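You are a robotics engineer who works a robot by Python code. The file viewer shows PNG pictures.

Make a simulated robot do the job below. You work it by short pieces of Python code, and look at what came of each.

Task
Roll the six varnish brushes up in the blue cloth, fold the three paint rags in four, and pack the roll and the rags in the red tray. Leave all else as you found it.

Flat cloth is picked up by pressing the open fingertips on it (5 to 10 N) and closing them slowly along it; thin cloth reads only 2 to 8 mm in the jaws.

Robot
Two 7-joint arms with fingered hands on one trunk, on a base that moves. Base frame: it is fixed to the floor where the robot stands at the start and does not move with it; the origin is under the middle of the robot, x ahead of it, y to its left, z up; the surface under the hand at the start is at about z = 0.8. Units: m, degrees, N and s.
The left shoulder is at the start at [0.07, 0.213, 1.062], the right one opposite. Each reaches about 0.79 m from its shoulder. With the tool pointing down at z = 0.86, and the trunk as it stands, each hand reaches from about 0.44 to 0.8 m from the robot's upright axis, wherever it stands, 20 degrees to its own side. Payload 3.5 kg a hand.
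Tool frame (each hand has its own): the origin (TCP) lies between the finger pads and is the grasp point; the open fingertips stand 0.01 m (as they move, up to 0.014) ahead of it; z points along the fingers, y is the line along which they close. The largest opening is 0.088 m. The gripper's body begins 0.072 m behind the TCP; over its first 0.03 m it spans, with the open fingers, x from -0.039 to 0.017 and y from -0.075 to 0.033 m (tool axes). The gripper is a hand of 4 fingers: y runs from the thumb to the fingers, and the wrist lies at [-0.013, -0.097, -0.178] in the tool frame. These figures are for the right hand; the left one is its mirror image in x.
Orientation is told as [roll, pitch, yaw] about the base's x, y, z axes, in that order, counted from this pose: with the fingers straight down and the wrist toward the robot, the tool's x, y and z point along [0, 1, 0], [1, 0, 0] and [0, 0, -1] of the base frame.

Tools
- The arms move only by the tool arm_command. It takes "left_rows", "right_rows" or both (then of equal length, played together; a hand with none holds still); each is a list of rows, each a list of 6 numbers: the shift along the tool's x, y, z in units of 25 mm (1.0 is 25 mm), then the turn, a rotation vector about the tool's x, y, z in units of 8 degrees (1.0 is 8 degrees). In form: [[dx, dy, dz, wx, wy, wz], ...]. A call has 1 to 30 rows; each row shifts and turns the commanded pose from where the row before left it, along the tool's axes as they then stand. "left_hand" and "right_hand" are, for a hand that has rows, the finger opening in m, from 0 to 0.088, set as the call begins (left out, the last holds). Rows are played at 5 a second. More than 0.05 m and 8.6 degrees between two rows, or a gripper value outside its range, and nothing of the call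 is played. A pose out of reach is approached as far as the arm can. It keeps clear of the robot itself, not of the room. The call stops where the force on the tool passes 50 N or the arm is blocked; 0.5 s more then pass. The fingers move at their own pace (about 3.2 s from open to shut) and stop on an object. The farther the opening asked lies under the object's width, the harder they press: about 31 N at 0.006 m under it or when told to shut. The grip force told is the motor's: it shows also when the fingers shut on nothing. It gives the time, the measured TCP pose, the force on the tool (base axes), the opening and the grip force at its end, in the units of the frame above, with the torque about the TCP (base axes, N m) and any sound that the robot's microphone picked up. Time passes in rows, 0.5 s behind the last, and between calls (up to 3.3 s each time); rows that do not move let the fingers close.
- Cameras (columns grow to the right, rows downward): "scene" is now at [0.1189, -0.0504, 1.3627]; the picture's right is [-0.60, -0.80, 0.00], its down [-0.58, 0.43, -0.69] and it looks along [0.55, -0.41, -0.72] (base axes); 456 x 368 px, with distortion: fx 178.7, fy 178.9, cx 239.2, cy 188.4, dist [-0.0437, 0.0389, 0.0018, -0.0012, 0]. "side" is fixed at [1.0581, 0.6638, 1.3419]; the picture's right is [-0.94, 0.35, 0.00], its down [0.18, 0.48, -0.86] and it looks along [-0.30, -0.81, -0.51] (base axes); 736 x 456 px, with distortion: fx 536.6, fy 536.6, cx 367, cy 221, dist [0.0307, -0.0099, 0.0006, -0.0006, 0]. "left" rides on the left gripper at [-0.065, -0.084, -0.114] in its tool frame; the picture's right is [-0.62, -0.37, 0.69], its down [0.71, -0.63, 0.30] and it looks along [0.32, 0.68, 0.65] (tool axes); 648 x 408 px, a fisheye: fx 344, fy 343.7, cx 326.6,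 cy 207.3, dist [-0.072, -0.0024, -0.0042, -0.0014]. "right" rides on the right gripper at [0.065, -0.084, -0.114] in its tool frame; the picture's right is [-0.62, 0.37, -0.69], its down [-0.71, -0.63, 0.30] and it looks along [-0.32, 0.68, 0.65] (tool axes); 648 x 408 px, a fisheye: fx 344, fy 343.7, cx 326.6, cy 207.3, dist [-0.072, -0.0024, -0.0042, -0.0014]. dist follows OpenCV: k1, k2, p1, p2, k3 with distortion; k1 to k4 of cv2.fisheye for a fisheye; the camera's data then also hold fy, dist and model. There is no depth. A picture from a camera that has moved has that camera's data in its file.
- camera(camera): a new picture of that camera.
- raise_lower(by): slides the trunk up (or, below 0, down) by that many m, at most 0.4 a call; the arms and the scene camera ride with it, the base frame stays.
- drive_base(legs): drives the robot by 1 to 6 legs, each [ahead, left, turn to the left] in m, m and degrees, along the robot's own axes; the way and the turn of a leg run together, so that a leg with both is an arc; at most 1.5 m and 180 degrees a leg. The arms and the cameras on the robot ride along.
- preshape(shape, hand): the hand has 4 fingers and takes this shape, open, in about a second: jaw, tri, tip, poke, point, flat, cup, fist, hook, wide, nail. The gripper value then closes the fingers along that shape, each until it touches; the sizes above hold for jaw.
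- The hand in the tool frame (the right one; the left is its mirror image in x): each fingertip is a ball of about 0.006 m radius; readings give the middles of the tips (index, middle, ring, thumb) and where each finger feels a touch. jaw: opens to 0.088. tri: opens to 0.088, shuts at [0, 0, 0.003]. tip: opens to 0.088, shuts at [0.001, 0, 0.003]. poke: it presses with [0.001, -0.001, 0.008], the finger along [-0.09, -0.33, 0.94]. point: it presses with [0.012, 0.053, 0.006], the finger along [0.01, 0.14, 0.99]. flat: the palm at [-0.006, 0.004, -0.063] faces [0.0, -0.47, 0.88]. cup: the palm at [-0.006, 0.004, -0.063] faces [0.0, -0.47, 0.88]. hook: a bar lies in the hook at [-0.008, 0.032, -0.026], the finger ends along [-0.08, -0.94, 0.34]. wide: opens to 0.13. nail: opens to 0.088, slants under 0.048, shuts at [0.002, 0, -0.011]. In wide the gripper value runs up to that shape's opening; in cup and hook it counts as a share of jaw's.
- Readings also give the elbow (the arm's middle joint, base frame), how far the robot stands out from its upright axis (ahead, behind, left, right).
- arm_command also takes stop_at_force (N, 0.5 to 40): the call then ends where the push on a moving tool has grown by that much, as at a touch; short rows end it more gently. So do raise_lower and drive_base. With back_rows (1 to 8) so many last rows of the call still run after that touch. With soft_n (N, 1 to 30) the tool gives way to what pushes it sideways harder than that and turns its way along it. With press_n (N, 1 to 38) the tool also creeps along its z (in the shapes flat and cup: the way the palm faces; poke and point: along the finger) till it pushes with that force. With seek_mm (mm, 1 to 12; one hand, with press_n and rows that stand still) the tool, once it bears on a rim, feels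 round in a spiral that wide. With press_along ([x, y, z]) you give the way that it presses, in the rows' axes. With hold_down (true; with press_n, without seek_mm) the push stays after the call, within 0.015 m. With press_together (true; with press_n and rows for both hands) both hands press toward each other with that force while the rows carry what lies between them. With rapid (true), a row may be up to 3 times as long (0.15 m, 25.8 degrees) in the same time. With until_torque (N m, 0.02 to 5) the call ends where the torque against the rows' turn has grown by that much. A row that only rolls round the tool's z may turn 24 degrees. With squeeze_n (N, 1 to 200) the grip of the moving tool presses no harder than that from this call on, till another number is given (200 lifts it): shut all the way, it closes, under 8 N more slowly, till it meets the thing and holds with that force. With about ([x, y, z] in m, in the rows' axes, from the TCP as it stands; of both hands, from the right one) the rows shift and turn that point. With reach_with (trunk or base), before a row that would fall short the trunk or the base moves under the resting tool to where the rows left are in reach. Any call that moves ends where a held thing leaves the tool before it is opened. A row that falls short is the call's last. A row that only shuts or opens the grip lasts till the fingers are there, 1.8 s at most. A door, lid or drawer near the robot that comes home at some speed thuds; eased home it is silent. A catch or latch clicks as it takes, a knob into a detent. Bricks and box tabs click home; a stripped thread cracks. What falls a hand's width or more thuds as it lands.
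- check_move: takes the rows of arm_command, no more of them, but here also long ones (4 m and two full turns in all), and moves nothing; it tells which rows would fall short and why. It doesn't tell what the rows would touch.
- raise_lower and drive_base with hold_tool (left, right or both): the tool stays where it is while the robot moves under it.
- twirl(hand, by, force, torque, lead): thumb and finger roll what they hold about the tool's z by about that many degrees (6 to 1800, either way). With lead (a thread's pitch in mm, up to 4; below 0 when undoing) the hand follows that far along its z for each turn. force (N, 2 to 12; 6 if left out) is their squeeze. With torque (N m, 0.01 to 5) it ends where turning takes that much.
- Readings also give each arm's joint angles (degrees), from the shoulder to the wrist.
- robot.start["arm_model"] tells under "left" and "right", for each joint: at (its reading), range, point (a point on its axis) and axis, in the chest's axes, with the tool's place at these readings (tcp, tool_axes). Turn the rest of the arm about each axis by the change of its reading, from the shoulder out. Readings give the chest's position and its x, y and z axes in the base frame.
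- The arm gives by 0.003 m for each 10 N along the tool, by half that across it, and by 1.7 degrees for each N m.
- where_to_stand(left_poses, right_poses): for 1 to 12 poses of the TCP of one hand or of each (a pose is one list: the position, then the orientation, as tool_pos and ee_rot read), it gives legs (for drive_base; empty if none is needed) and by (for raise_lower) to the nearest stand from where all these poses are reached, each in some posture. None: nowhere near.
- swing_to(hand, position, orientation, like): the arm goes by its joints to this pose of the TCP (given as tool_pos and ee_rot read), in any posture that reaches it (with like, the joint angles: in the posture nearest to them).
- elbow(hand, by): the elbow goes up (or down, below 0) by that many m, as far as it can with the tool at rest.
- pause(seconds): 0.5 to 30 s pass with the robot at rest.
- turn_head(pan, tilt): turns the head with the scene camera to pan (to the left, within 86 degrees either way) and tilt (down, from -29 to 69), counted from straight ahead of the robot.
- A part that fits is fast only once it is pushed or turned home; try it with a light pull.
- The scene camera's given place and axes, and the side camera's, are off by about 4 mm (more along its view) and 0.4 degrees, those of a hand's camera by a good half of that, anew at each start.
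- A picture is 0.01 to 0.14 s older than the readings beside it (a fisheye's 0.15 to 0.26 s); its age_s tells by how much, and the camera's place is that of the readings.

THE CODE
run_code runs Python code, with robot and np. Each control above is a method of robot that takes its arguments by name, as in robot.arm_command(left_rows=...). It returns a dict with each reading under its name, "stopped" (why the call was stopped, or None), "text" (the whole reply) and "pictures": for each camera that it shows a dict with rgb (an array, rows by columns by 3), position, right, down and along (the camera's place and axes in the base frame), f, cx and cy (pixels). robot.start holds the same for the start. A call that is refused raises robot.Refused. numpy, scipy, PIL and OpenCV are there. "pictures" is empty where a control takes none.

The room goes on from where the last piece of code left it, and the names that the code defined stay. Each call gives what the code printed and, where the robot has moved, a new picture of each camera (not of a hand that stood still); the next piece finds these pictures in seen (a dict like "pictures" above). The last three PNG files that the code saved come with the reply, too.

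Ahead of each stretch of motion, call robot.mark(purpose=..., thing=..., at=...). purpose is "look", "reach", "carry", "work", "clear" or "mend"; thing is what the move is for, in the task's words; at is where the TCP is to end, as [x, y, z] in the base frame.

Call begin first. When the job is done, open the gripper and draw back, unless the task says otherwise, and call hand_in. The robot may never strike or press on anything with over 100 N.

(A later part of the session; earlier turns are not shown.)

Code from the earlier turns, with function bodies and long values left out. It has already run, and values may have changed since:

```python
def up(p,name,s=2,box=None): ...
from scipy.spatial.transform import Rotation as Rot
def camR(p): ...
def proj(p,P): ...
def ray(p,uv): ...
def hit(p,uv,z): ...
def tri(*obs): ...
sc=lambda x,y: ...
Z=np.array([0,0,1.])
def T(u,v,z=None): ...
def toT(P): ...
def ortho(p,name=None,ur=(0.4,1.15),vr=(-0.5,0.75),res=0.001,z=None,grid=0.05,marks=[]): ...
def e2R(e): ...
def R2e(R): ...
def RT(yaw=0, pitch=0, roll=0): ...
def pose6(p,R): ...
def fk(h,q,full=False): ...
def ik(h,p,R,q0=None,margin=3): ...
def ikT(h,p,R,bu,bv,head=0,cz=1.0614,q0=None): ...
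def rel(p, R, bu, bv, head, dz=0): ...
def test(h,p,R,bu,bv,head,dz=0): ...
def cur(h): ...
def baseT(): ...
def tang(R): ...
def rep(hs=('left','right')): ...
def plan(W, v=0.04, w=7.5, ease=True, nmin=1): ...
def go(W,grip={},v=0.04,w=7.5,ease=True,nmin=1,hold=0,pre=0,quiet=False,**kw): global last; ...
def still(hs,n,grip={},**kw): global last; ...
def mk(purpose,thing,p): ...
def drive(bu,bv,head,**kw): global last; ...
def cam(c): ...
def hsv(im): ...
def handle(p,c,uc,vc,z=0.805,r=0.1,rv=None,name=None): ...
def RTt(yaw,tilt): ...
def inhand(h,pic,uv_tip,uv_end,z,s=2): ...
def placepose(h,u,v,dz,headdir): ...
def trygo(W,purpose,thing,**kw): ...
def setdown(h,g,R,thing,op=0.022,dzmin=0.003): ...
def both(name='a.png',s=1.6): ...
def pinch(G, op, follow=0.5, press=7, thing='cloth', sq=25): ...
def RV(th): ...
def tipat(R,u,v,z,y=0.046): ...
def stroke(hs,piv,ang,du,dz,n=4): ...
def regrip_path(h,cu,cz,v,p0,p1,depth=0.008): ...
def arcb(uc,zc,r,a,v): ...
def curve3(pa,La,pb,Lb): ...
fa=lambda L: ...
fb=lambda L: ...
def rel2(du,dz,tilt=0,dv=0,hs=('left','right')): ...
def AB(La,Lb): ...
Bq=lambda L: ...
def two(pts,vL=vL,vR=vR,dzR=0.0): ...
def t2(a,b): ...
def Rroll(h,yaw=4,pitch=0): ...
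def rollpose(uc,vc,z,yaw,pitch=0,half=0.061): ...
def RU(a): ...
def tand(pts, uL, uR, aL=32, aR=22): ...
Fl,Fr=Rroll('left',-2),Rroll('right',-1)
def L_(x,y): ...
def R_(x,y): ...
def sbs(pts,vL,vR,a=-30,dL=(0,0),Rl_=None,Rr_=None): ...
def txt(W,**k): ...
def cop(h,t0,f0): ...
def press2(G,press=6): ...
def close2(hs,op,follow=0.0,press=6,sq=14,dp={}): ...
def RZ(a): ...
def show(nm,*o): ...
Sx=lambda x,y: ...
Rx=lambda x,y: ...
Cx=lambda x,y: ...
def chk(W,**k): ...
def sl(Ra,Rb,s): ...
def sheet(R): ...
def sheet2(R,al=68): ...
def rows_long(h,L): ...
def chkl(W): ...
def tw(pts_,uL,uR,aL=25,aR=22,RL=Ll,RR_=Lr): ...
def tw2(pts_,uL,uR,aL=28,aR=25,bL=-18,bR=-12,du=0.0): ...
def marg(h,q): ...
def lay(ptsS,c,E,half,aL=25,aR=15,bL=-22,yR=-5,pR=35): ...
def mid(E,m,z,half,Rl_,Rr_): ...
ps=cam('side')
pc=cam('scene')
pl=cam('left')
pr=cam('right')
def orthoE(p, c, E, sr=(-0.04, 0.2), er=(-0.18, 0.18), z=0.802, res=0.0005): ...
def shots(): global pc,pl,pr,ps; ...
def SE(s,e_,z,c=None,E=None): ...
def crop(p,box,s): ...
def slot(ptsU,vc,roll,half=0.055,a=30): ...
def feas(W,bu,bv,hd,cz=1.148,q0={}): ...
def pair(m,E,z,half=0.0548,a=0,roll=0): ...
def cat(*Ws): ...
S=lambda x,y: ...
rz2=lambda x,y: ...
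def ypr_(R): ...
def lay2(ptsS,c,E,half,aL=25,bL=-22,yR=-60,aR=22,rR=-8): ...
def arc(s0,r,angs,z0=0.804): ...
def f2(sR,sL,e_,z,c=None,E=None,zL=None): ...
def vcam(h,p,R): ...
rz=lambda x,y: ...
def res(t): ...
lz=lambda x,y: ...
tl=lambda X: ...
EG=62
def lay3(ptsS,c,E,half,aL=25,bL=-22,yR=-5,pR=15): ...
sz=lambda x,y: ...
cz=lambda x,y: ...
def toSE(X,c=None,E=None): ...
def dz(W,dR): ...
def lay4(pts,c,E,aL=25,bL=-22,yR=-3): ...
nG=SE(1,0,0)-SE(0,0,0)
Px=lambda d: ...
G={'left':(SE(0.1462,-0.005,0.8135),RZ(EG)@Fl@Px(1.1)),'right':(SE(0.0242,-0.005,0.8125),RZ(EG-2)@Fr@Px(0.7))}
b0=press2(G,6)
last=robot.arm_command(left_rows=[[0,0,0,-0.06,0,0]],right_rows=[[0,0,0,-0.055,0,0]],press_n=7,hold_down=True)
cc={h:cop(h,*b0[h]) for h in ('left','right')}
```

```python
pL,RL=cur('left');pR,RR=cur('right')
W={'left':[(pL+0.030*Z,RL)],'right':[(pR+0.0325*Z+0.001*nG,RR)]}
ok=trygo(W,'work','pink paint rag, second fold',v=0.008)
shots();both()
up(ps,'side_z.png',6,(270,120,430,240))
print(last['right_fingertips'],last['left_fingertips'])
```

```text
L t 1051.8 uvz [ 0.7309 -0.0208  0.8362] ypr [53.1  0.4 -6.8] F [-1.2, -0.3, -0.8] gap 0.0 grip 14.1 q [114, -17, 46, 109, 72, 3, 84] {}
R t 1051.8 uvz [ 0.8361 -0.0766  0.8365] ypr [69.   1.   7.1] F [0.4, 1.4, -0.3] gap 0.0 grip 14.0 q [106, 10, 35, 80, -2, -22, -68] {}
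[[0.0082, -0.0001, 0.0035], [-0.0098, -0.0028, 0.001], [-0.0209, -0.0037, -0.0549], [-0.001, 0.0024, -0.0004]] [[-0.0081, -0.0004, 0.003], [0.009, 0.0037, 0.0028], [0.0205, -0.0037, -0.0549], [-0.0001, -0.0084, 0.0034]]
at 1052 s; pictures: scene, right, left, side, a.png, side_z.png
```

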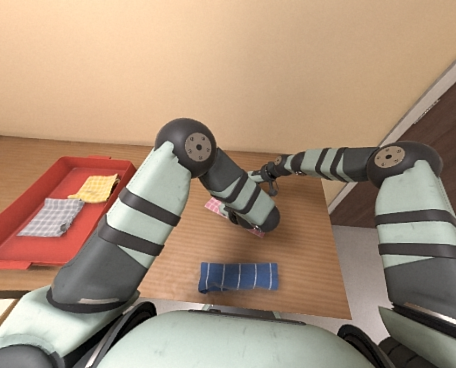

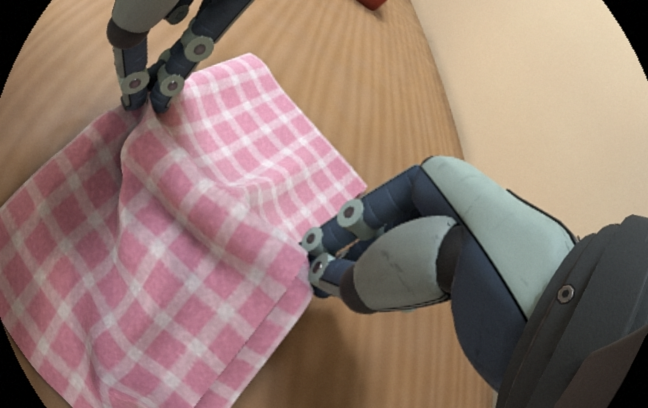

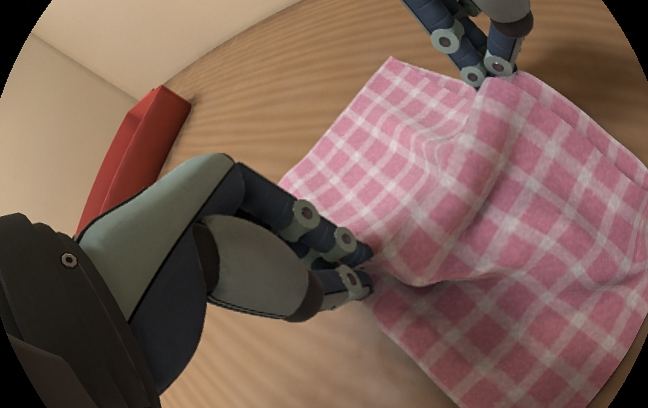

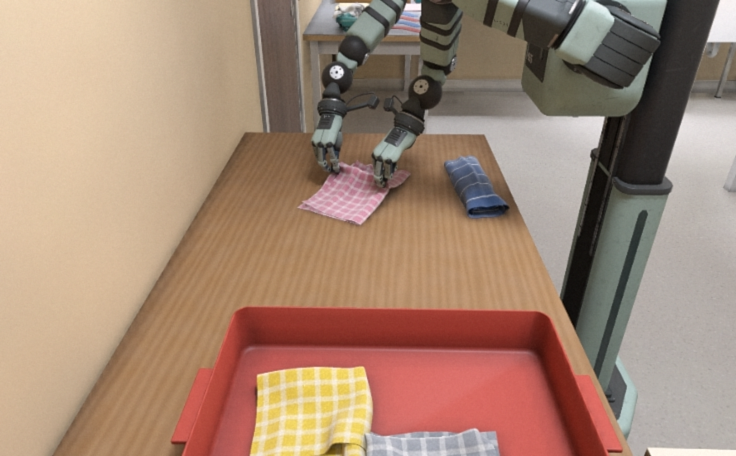

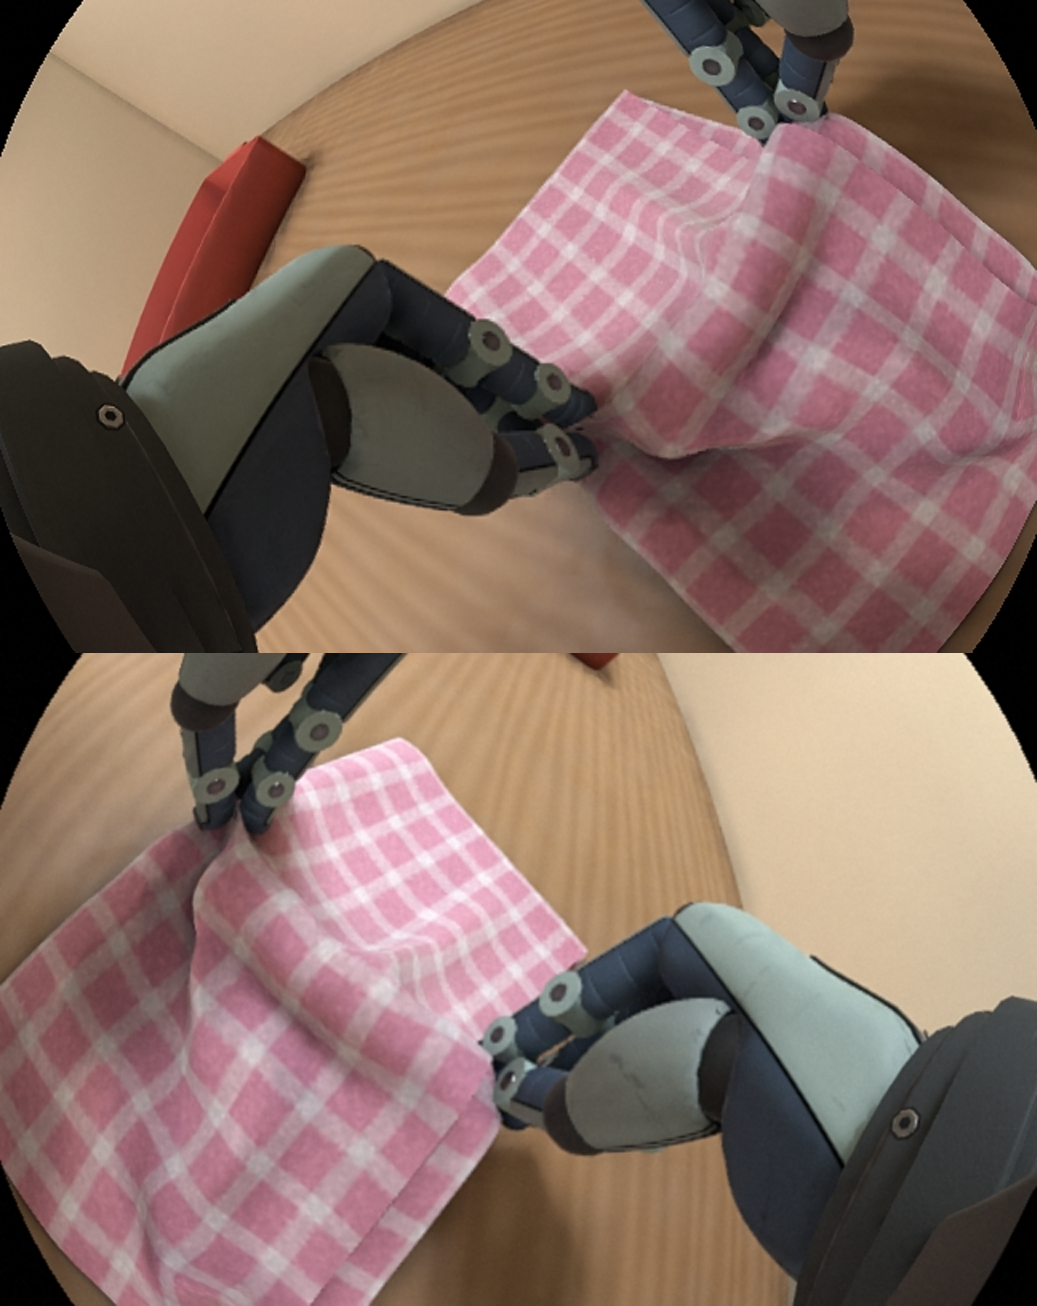

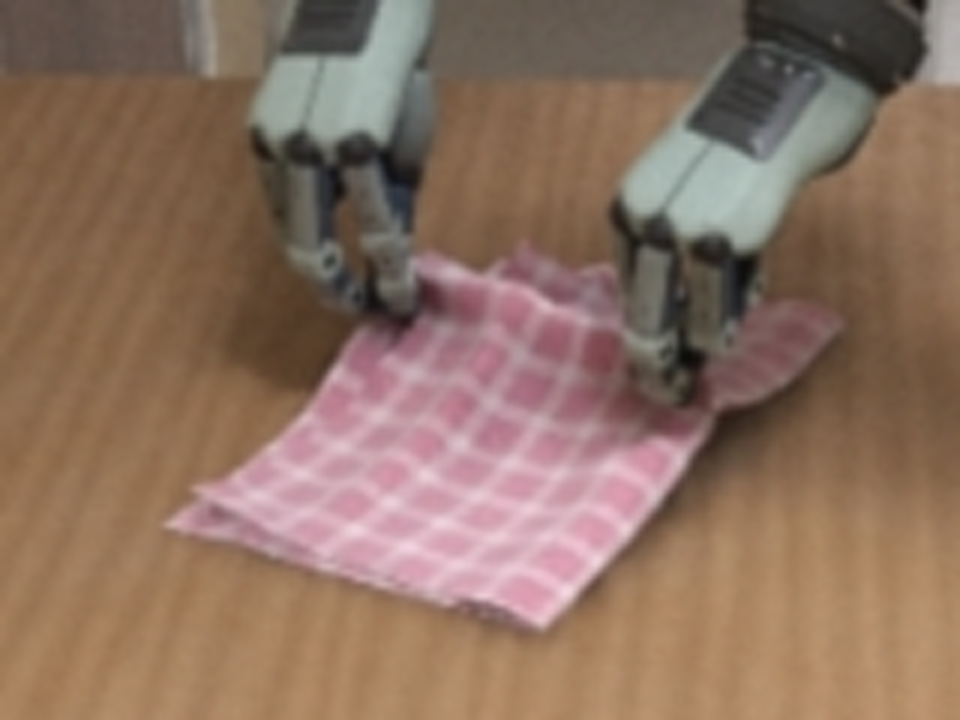

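```python
up(pl,'l_z.png',9,(430,30,560,130))
up(pr,'r_z.png',8,(250,215,370,335))
up(ps,'side_z.png',14,(305,140,365,190))
```

```text
at 1052 s; pictures: l_z.png, r_z.png, side_z.png
```

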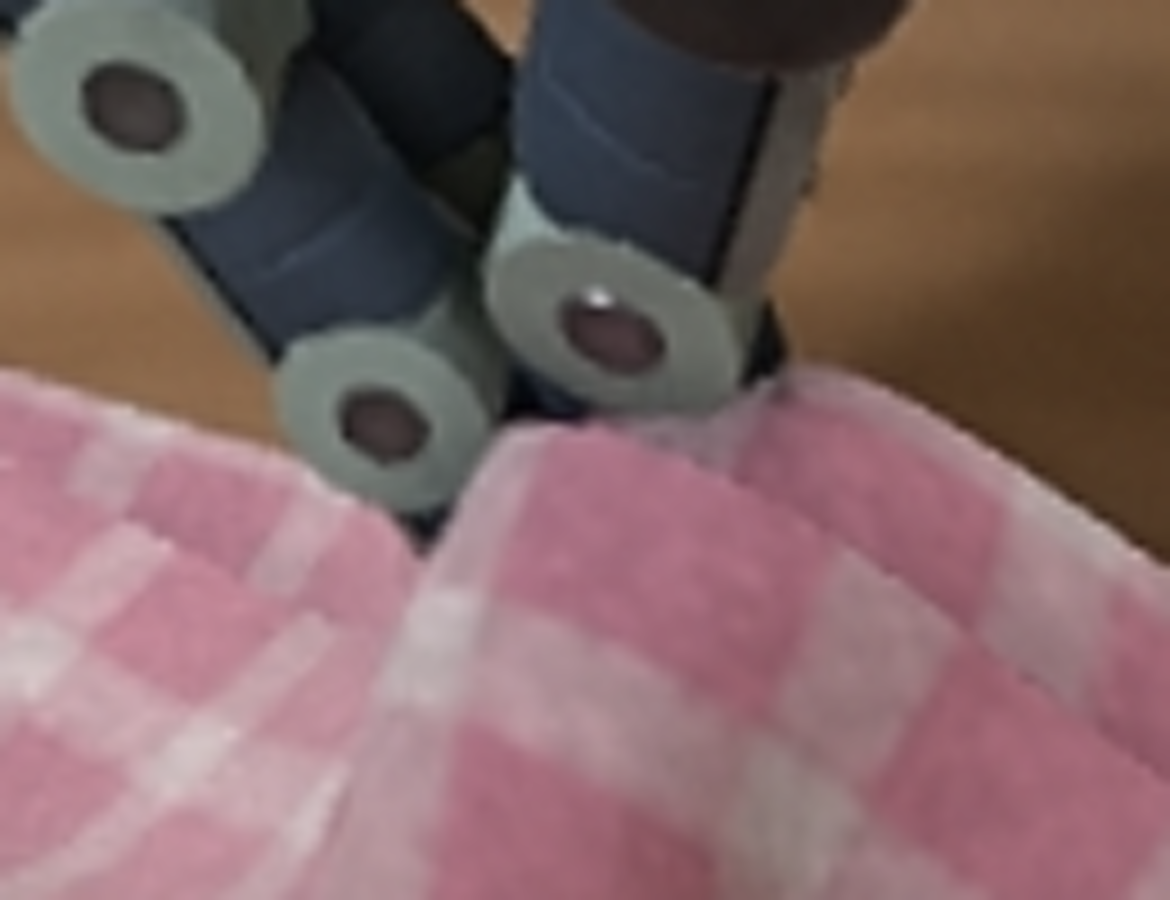

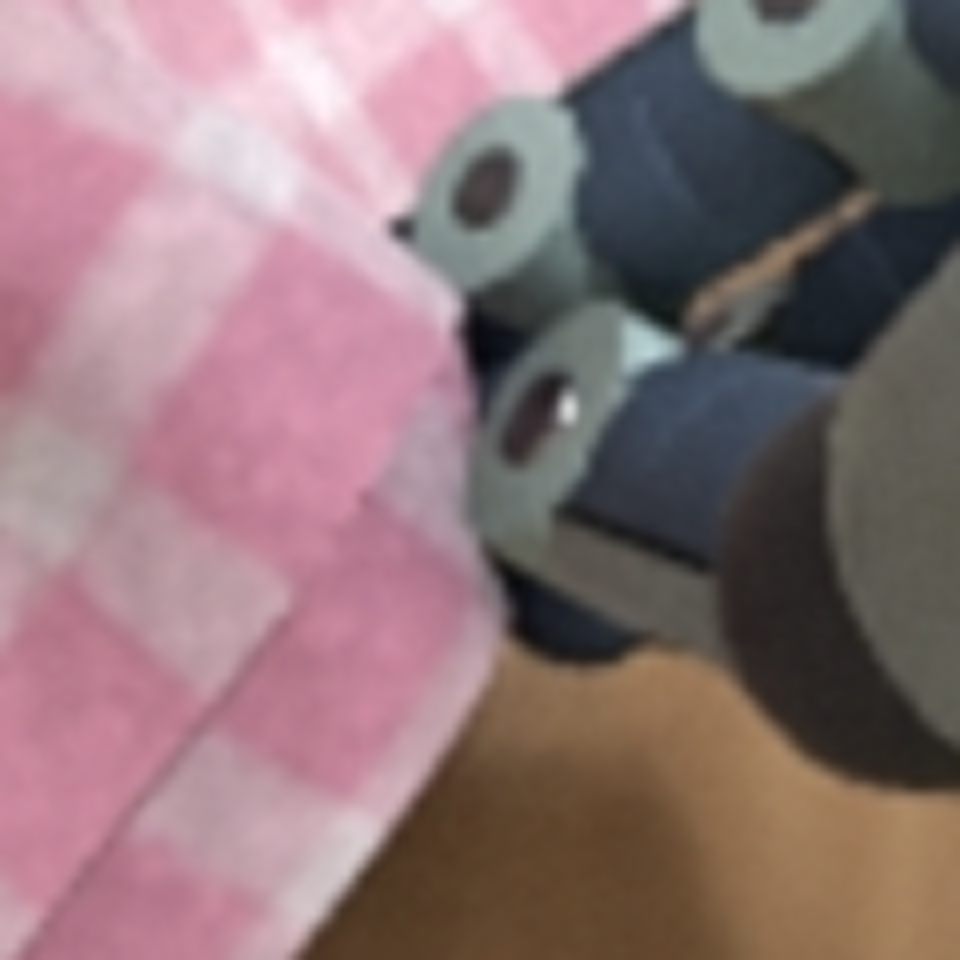

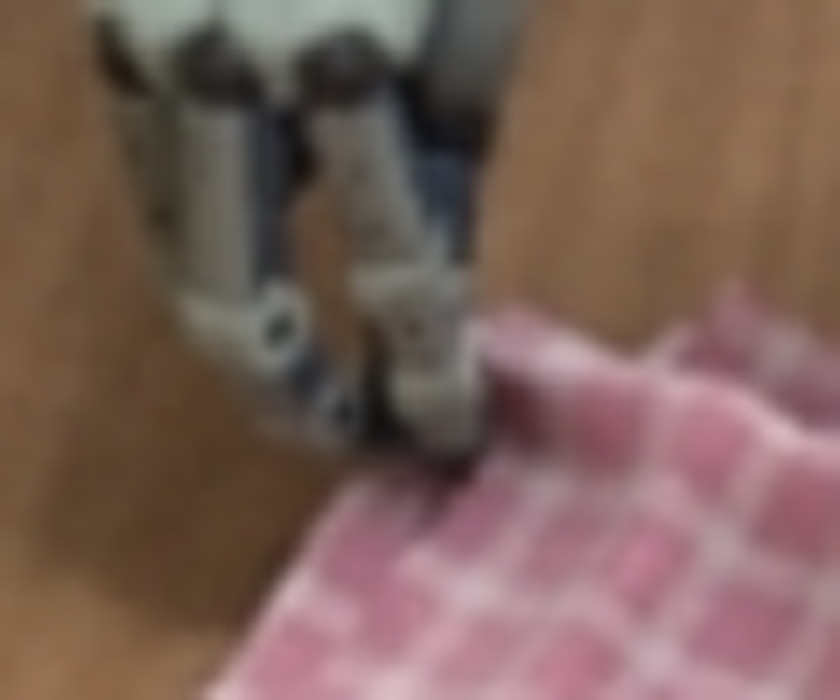

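```python
pL,RL=cur('left');pR,RR=cur('right');print(np.linalg.norm(pL-pR))
W={'left':[(pL+0.008*Z,RL)],'right':[(pR+0.008*Z-0.005*nG,RR)]}
mk('work','pink paint rag, test the pinch',W['right'][0][0])
go(W,v=0.003,hold=3)
print(np.linalg.norm(cur('left')[0]-cur('right')[0]),last['left_mean force'],last['right_mean force'],last['right_fingertips'])
shots();both()
```

```text
0.1190844238345217
L t 1053.6 uvz [ 0.7313 -0.0209  0.8436] ypr [53.1  0.4 -6.8] F [-0.6, -0.8, -0.9] gap 0.0 grip 13.8 q [116, -16, 47, 110, 72, 2, 84] {}
R t 1053.6 uvz [ 0.8407 -0.0793  0.844 ] ypr [68.9  1.   7.1] F [0.5, 1.8, -0.4] gap 0.0 grip 14.1 q [107, 10, 35, 79, -2, -23, -67] {}
0.1239987096707059 [-0.66, -0.69, -0.63] [0.48, 1.65, -0.43] [[0.0082, -0.0001, 0.0035], [-0.0098, -0.0028, 0.001], [-0.0209, -0.0037, -0.0549], [-0.001, 0.0024, -0.0004]]
at 1054 s; pictures: scene, right, left, side, a.png
```

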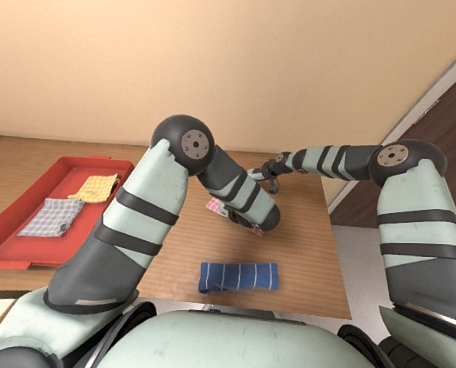

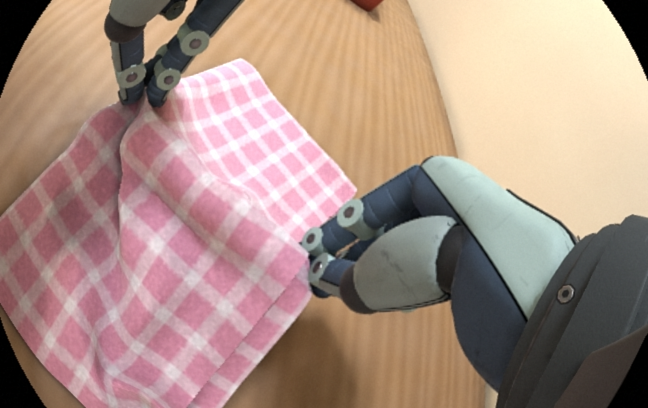

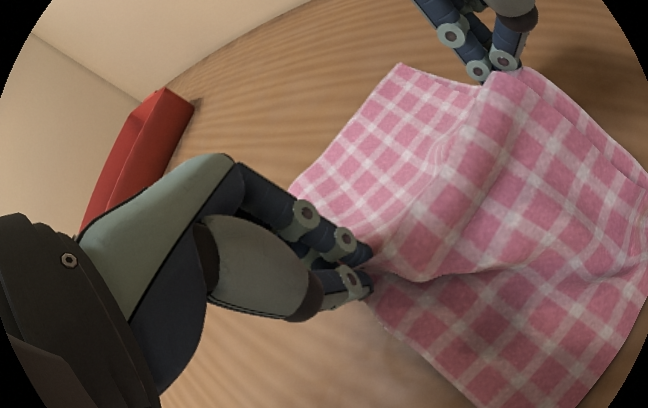

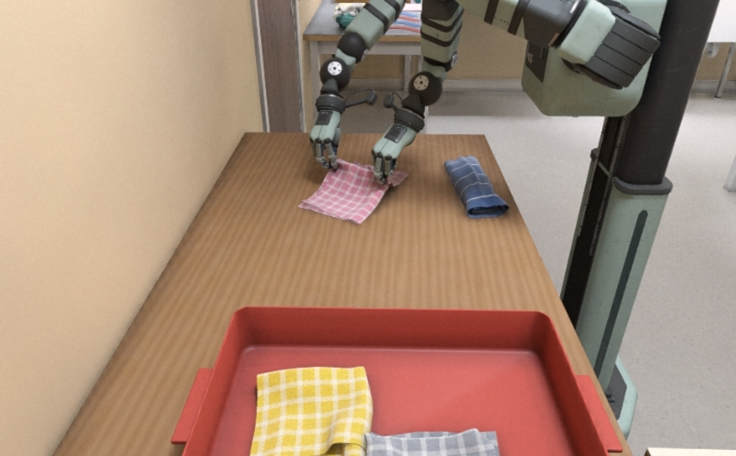

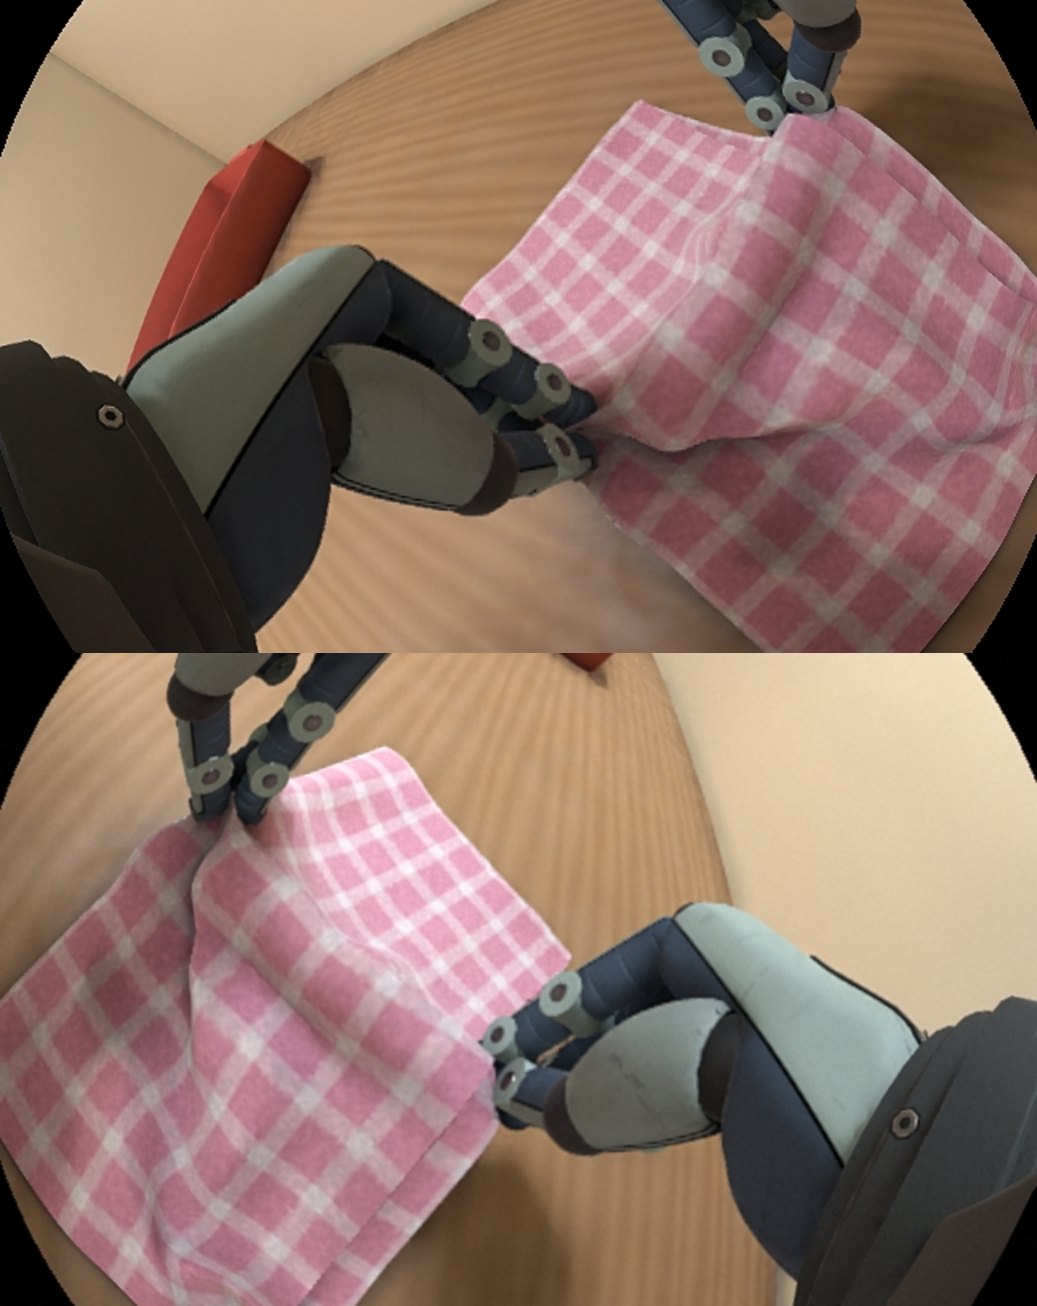

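```python
pL,RL=cur('left');pR,RR=cur('right')
W={'left':[(pL+0.095*Z,RL)],'right':[(pR+0.095*Z+0.002*nG,RR)]}
ok=trygo(W,'work','pink paint rag, second fold',v=0.014)
shots();both()
up(ps,'side_z.png',6,(280,90,440,230))
```

```text
L t 1055.9 uvz [ 0.7312 -0.0215  0.9387] ypr [53.1  0.5 -6.7] F [-1.3, -0.4, -0.6] gap 0.0 grip 13.4 q [134, -12, 54, 116, 70, -11, 79] {}
R t 1055.9 uvz [ 0.839  -0.078   0.9398] ypr [68.9  1.1  7.2] F [0.6, 1.7, -0.1] gap 0.0 grip 13.8 q [120, 13, 37, 85, 2, -29, -62] {}
at 1056 s; pictures: scene, right, left, side, a.png, side_z.png
```

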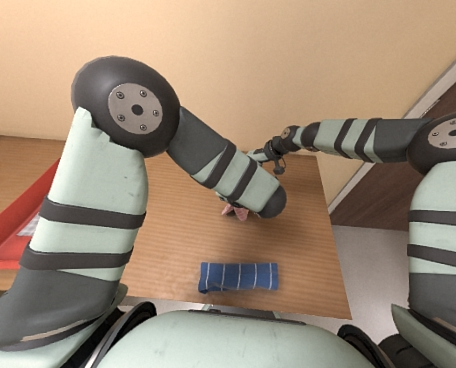

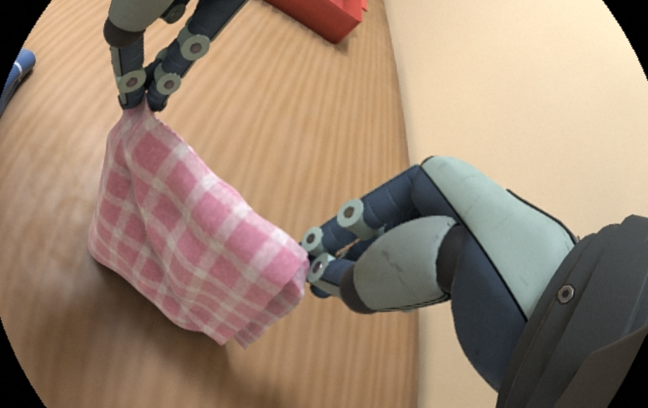

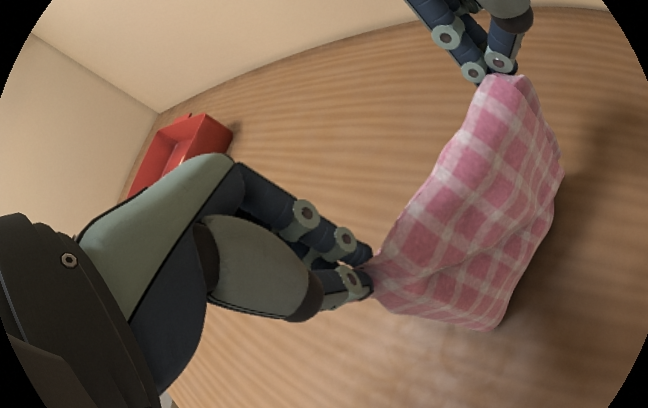

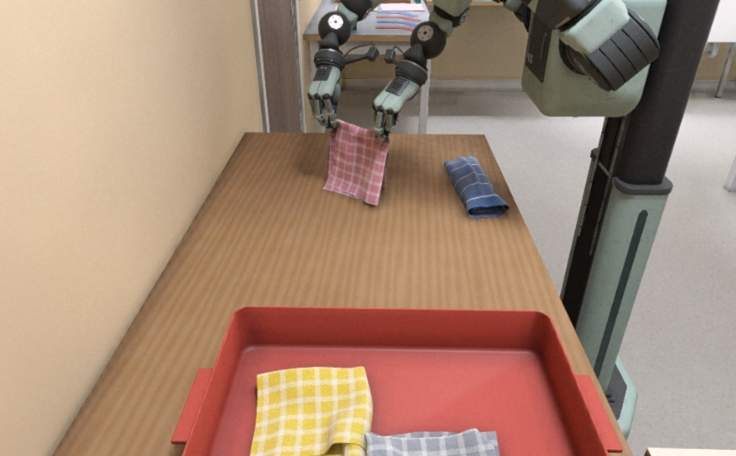

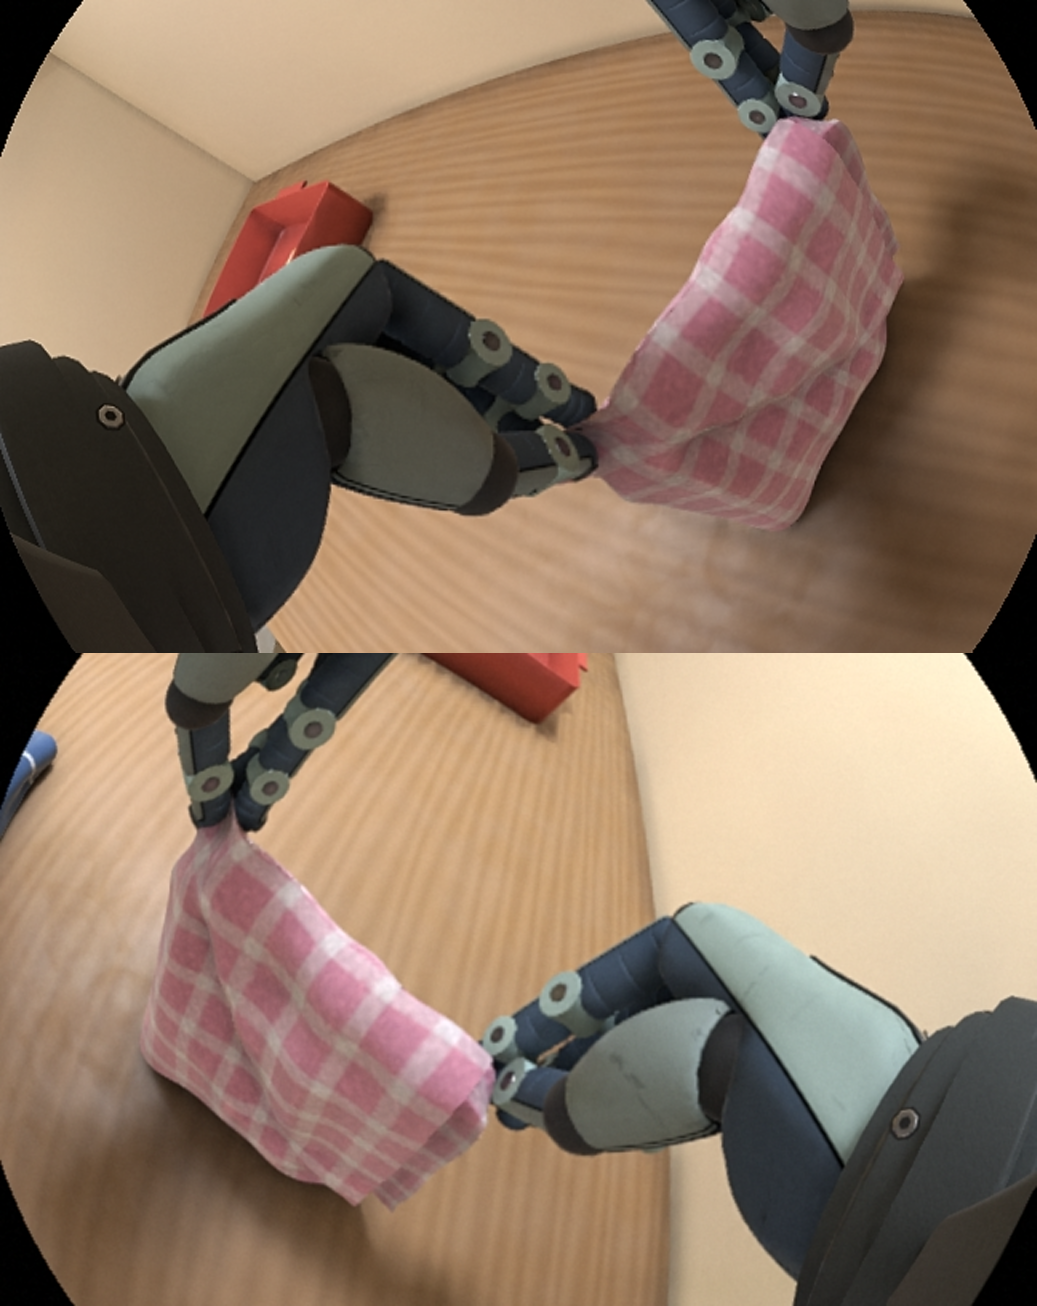

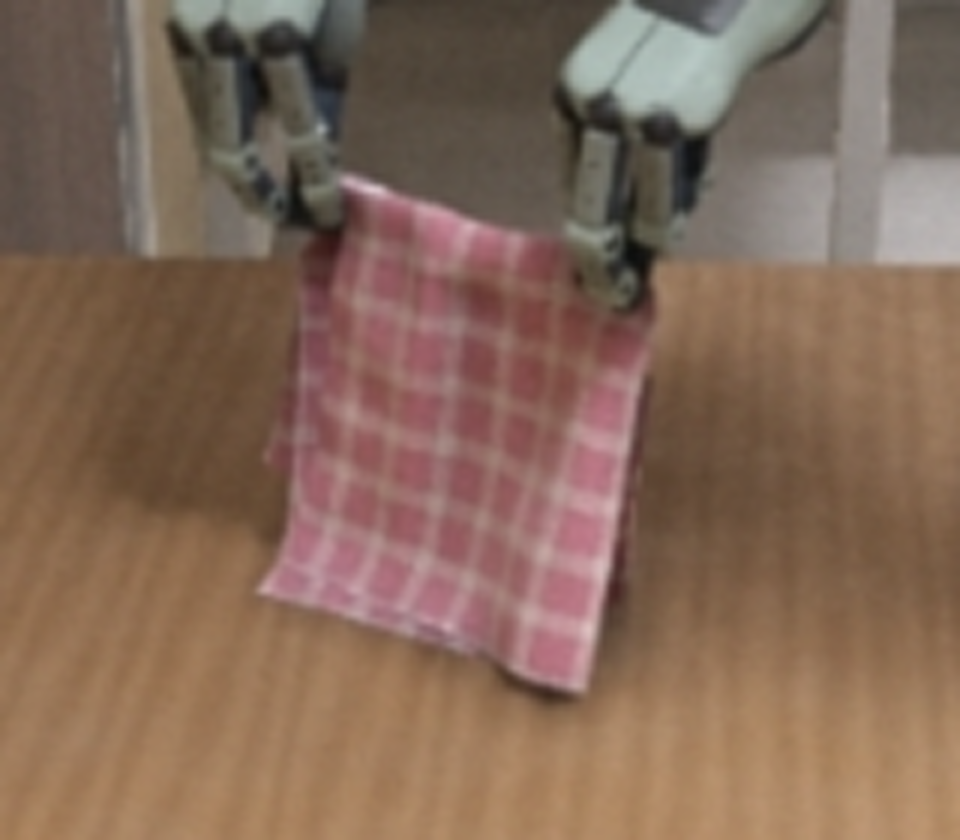

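```python
hf=0.0605
ptsU=[(0.562,1.04,.4),(0.562,0.99,.6),(0.568,0.952,.9),(0.640,0.934,1),(0.684,0.901,1),(0.708,0.860,1),(0.717,0.836,1)]
Wslot=slot(ptsU,0.535,-20,half=hf,a=27)
q0={h:np.array(last[h+'_joint angles']) for h in ('left','right')}
for b in ((0.255,0.325,22),(0.25,0.33,10),(0.24,0.33,0),(0.25,0.30,15),(0.25,0.25,22),(0.22,0.34,10),(0.22,0.34,20)):
    o=feas(Wslot,*b,q0={'left':np.array([155,51,36,118,50,-24,-56.]),'right':np.array([145,-12,70,103,54,-16,49.])})
    print(b,{h:(np.round(max(np.max(x[0]) for x in o[h]),4),np.round(o[h][0][1]).astype(int).tolist(),np.round(o[h][-1][1]).astype(int).tolist()) for h in o})
print(robot.start['arm_model']['left']['range'],robot.start['arm_model']['right']['range'])
```

```text
(0.255, 0.325, 22) {'left': (np.float64(0.0004), [147, 58, 43, 128, 34, -23, -31], [101, 19, 43, 71, 20, -36, -35]), 'right': (np.float64(0.0003), [153, -10, 68, 112, 61, -34, 33], [113, -10, 35, 80, 43, -26, 7])}
(0.25, 0.33, 10) {'left': (np.float64(0.0006), [165, 79, 37, 136, 55, -22, -32], [106, 38, 41, 85, 22, -28, -36]), 'right': (np.float64(0.0204), [154, -18, 70, 103, 57, -35, 26], [94, -20, 65, 44, 77, -12, -29])}
(0.24, 0.33, 0) {'left': (np.float64(0.0013), [157, 98, 62, 139, 81, -23, -33], [106, 56, 46, 91, 33, -23, -43]), 'right': (np.float64(32.1706), [138, -20, 86, 93, 78, -22, 10], [84, -20, 91, 43, 80, 17, -43])}
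(0.25, 0.3, 15) {'left': (np.float64(0.0004), [159, 72, 36, 128, 47, -25, -37], [103, 32, 41, 75, 22, -34, -38]), 'right': (np.float64(0.0063), [153, -20, 68, 99, 58, -37, 27], [98, -20, 53, 48, 68, -23, -18])}
(0.25, 0.25, 22) {'left': (np.float64(0.0005), [148, 62, 38, 116, 40, -32, -45], [98, 21, 42, 57, 22, -47, -43]), 'right': (np.float64(2.2223), [138, -20, 75, 87, 81, -30, 18], [96, -20, 52, 40, 71, -25, -19])}
(0.22, 0.34, 10) {'left': (np.float64(0.0004), [158, 70, 37, 131, 46, -20, -30], [103, 32, 41, 77, 20, -32, -33]), 'right': (np.float64(3.6568), [152, -17, 66, 102, 56, -34, 22], [94, -20, 59, 39, 73, -17, -32])}
(0.22, 0.34, 20) {'left': (np.float64(0.0005), [143, 54, 45, 124, 33, -21, -29], [98, 16, 43, 62, 20, -39, -33]), 'right': (np.float64(0.0004), [151, -8, 63, 111, 60, -32, 27], [111, -10, 32, 71, 42, -30, 1])}
[[-66.0, 170.0], [-23.0, 147.0], [-147.0, 147.0], [2.0, 144.0], [-84.0, 84.0], [-115.0, 115.0], [-172.0, 172.0]] [[-66.0, 170.0], [-23.0, 147.0], [-147.0, 147.0], [2.0, 144.0], [-84.0, 84.0], [-115.0, 115.0], [-172.0, 172.0]]
at 1056 s; pictures: none, as the robot has not moved
```

```python
Wl=cat(pair((0.775,-0.045),52,0.995,half=hf),pair((0.725,-0.02),18,1.04,half=hf,a=4,roll=-4),pair((0.663,0.003),-22,1.05,half=hf,a=11,roll=-12))
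ok=trygo(Wl,'carry','pink paint rag',v=0.022,w=6)
if ok:
    mk('carry','pink paint rag',T(0.562,0.475,1.05))
    drive(0.257,0.323,22)
    rep()
shots();both()
up(ps,'side_z.png',4,(440,200,680,456))
```

```text
L t 1060.7 uvz [0.6852 0.0591 1.0503] ypr [-30.8  -8.9 -20.8] F [-0.4, 0.3, -1.4] gap 0.0 grip 14.1 q [148, 56, 50, 129, 43, -22, -30] {}
R t 1060.7 uvz [ 0.6404 -0.053   1.0491] ypr [-13.2 -12.6  -3.1] F [0.5, 1.5, 0.0] gap 0.0 grip 2.3 q [157, -5, 68, 119, 54, -31, 42] {}
base [ 0.2573  0.3223 22.2   ] None chest z 1.1472
L t 1064.1 uvz [0.5599 0.5965 1.0494] ypr [ -8.6  -9.  -20.7] F [-0.4, -0.1, -1.7] gap 0.0 grip 14.3 q [148, 56, 50, 129, 43, -22, -31] {}
R t 1064.1 uvz [0.5607 0.4754 1.0489] ypr [  9.  -12.6  -3.2] F [-0.2, 1.7, 0.1] gap 0.0 grip 3.1 q [157, -5, 68, 119, 54, -31, 42] {}
at 1065 s; pictures: scene, right, left, side, a.png, side_z.png
```

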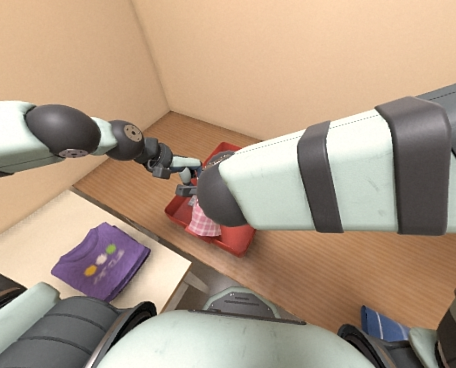

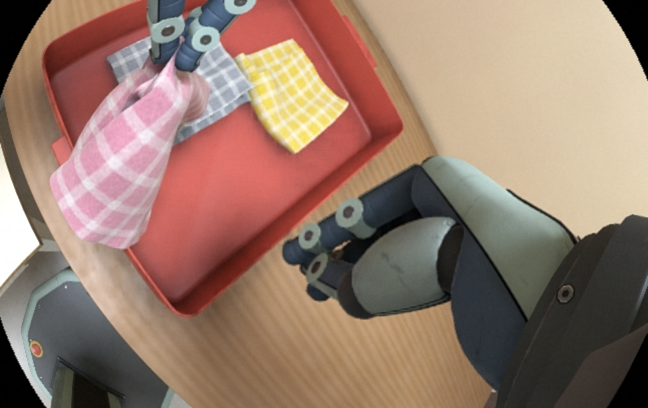

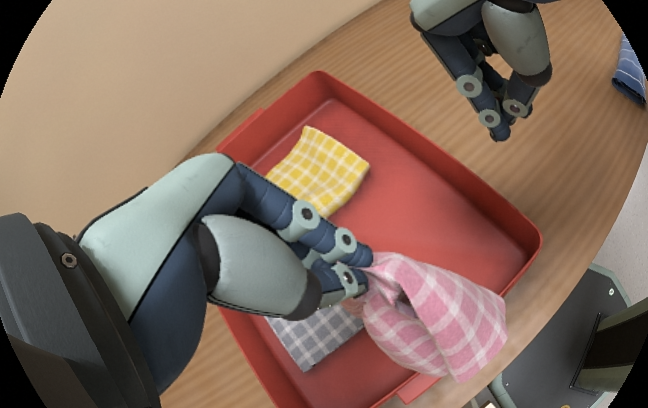

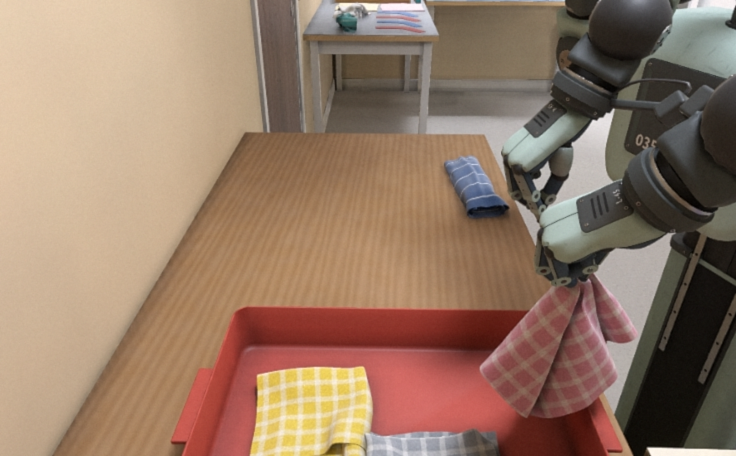

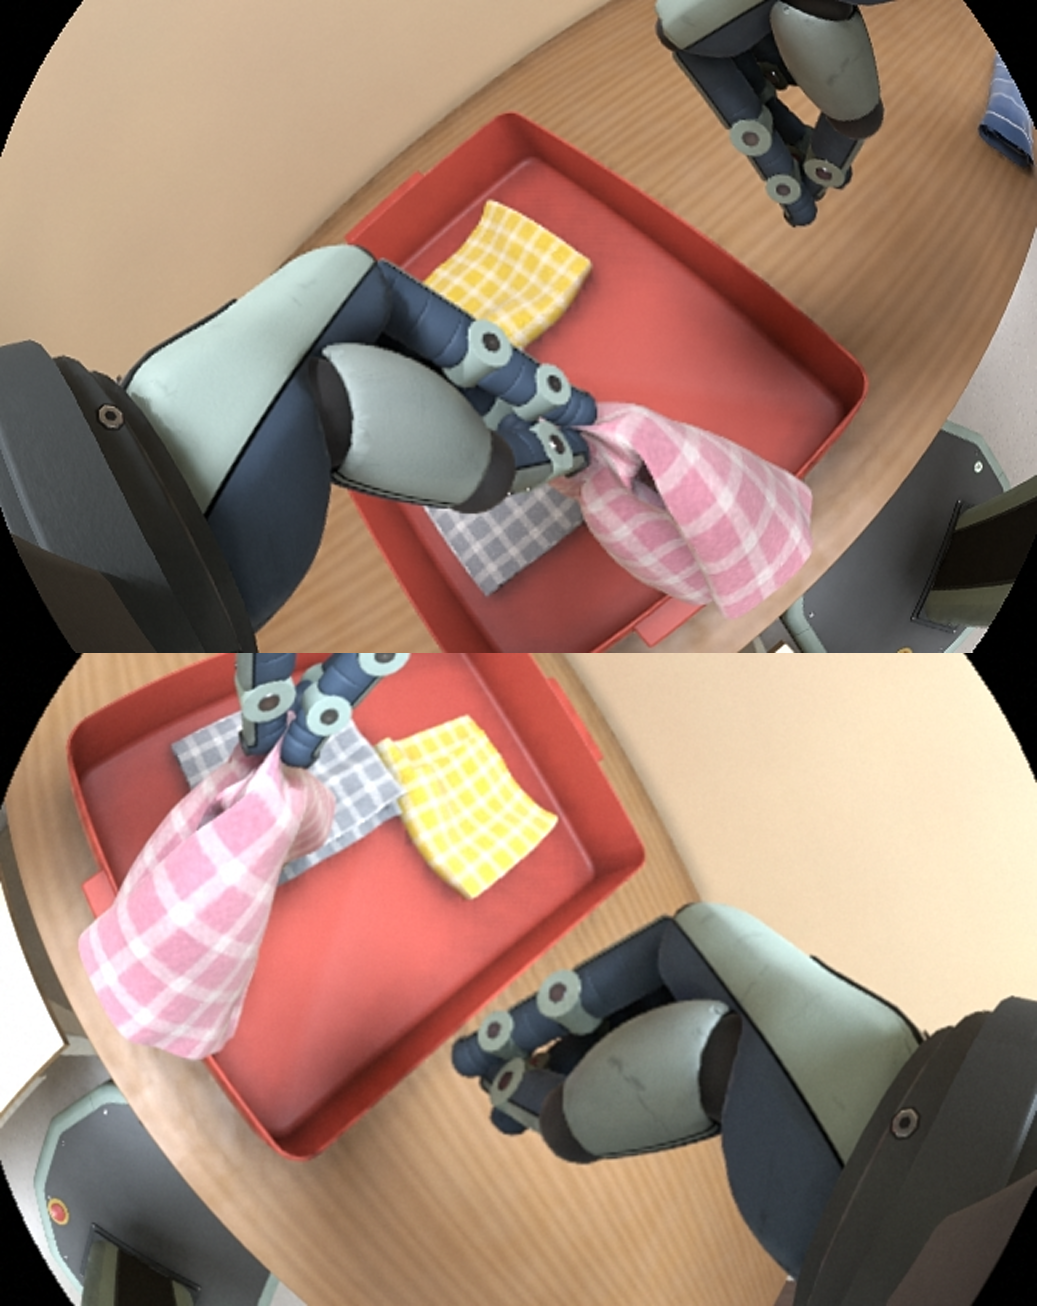

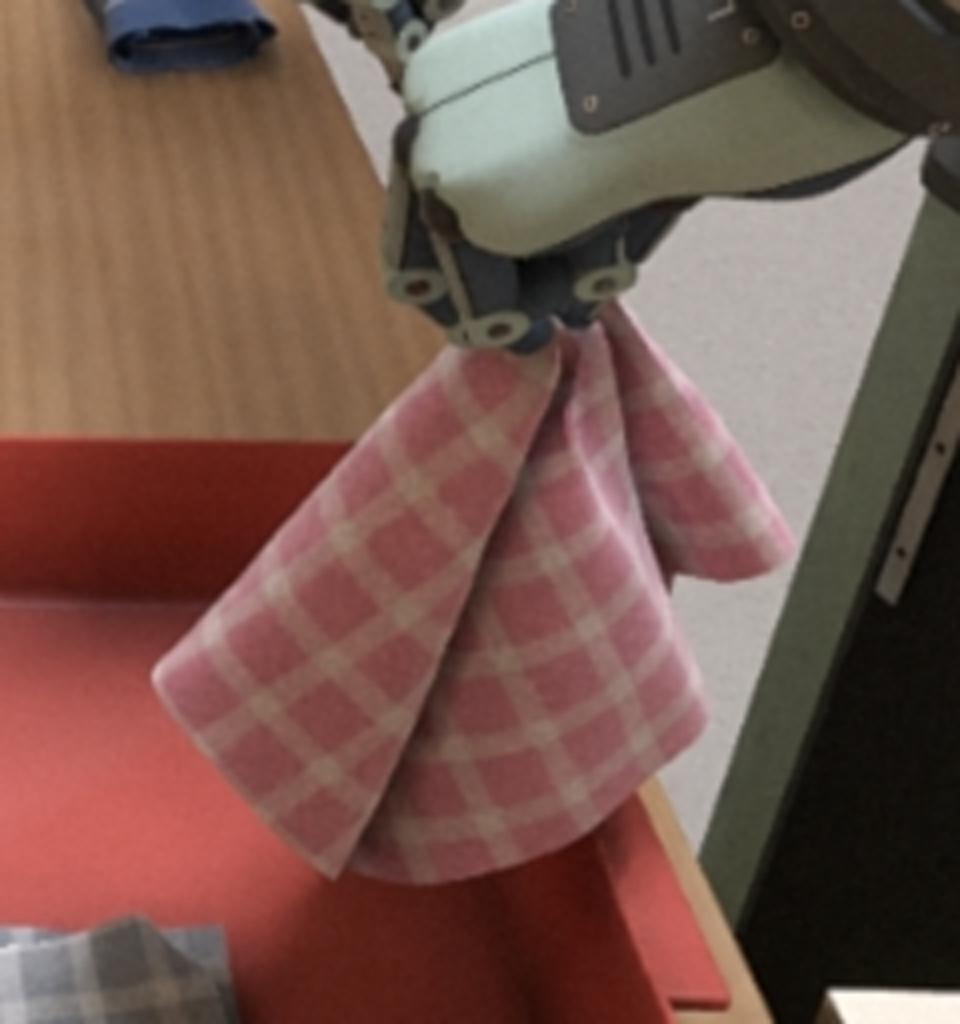

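```python
up(pl,'l_z.png',6,(335,235,525,400))
up(pr,'r_z.png',5,(35,30,235,265))
up(pc,'scene_z.png',12,(170,180,250,250))
print(last['right_fingertips'],last['left_fingertips'])
X=show('ridge end',(pl,L_(726,616)),(pr,R_(80,942)),(ps,(440+795/4,200+550/4)))
X=show('far lobe',(pr,R_(335,815)),(ps,(440+155/4,200+678/4)))
X=show('crease end',(pl,L_(590,500)),(ps,(440+335/4,200+878/4)))
```

```text
[[0.0106, 0.0022, 0.0027], [-0.0086, -0.0044, 0.0009], [-0.0207, -0.005, -0.0508], [0.0005, 0.0035, -0.0022]] [[-0.0081, -0.0004, 0.003], [0.0089, 0.0028, 0.003], [0.0205, -0.0037, -0.0549], [0.0013, -0.007, 0.0033]]
ridge end [0.4833 0.5937 0.9683] [0.0029 0.0049 0.0035]
far lobe [0.6345 0.5885 0.9172] [0.0034 0.0034]
crease end [0.587  0.6183 0.8755] [0.0019 0.0019]
at 1065 s; pictures: l_z.png, r_z.png, scene_z.png
```

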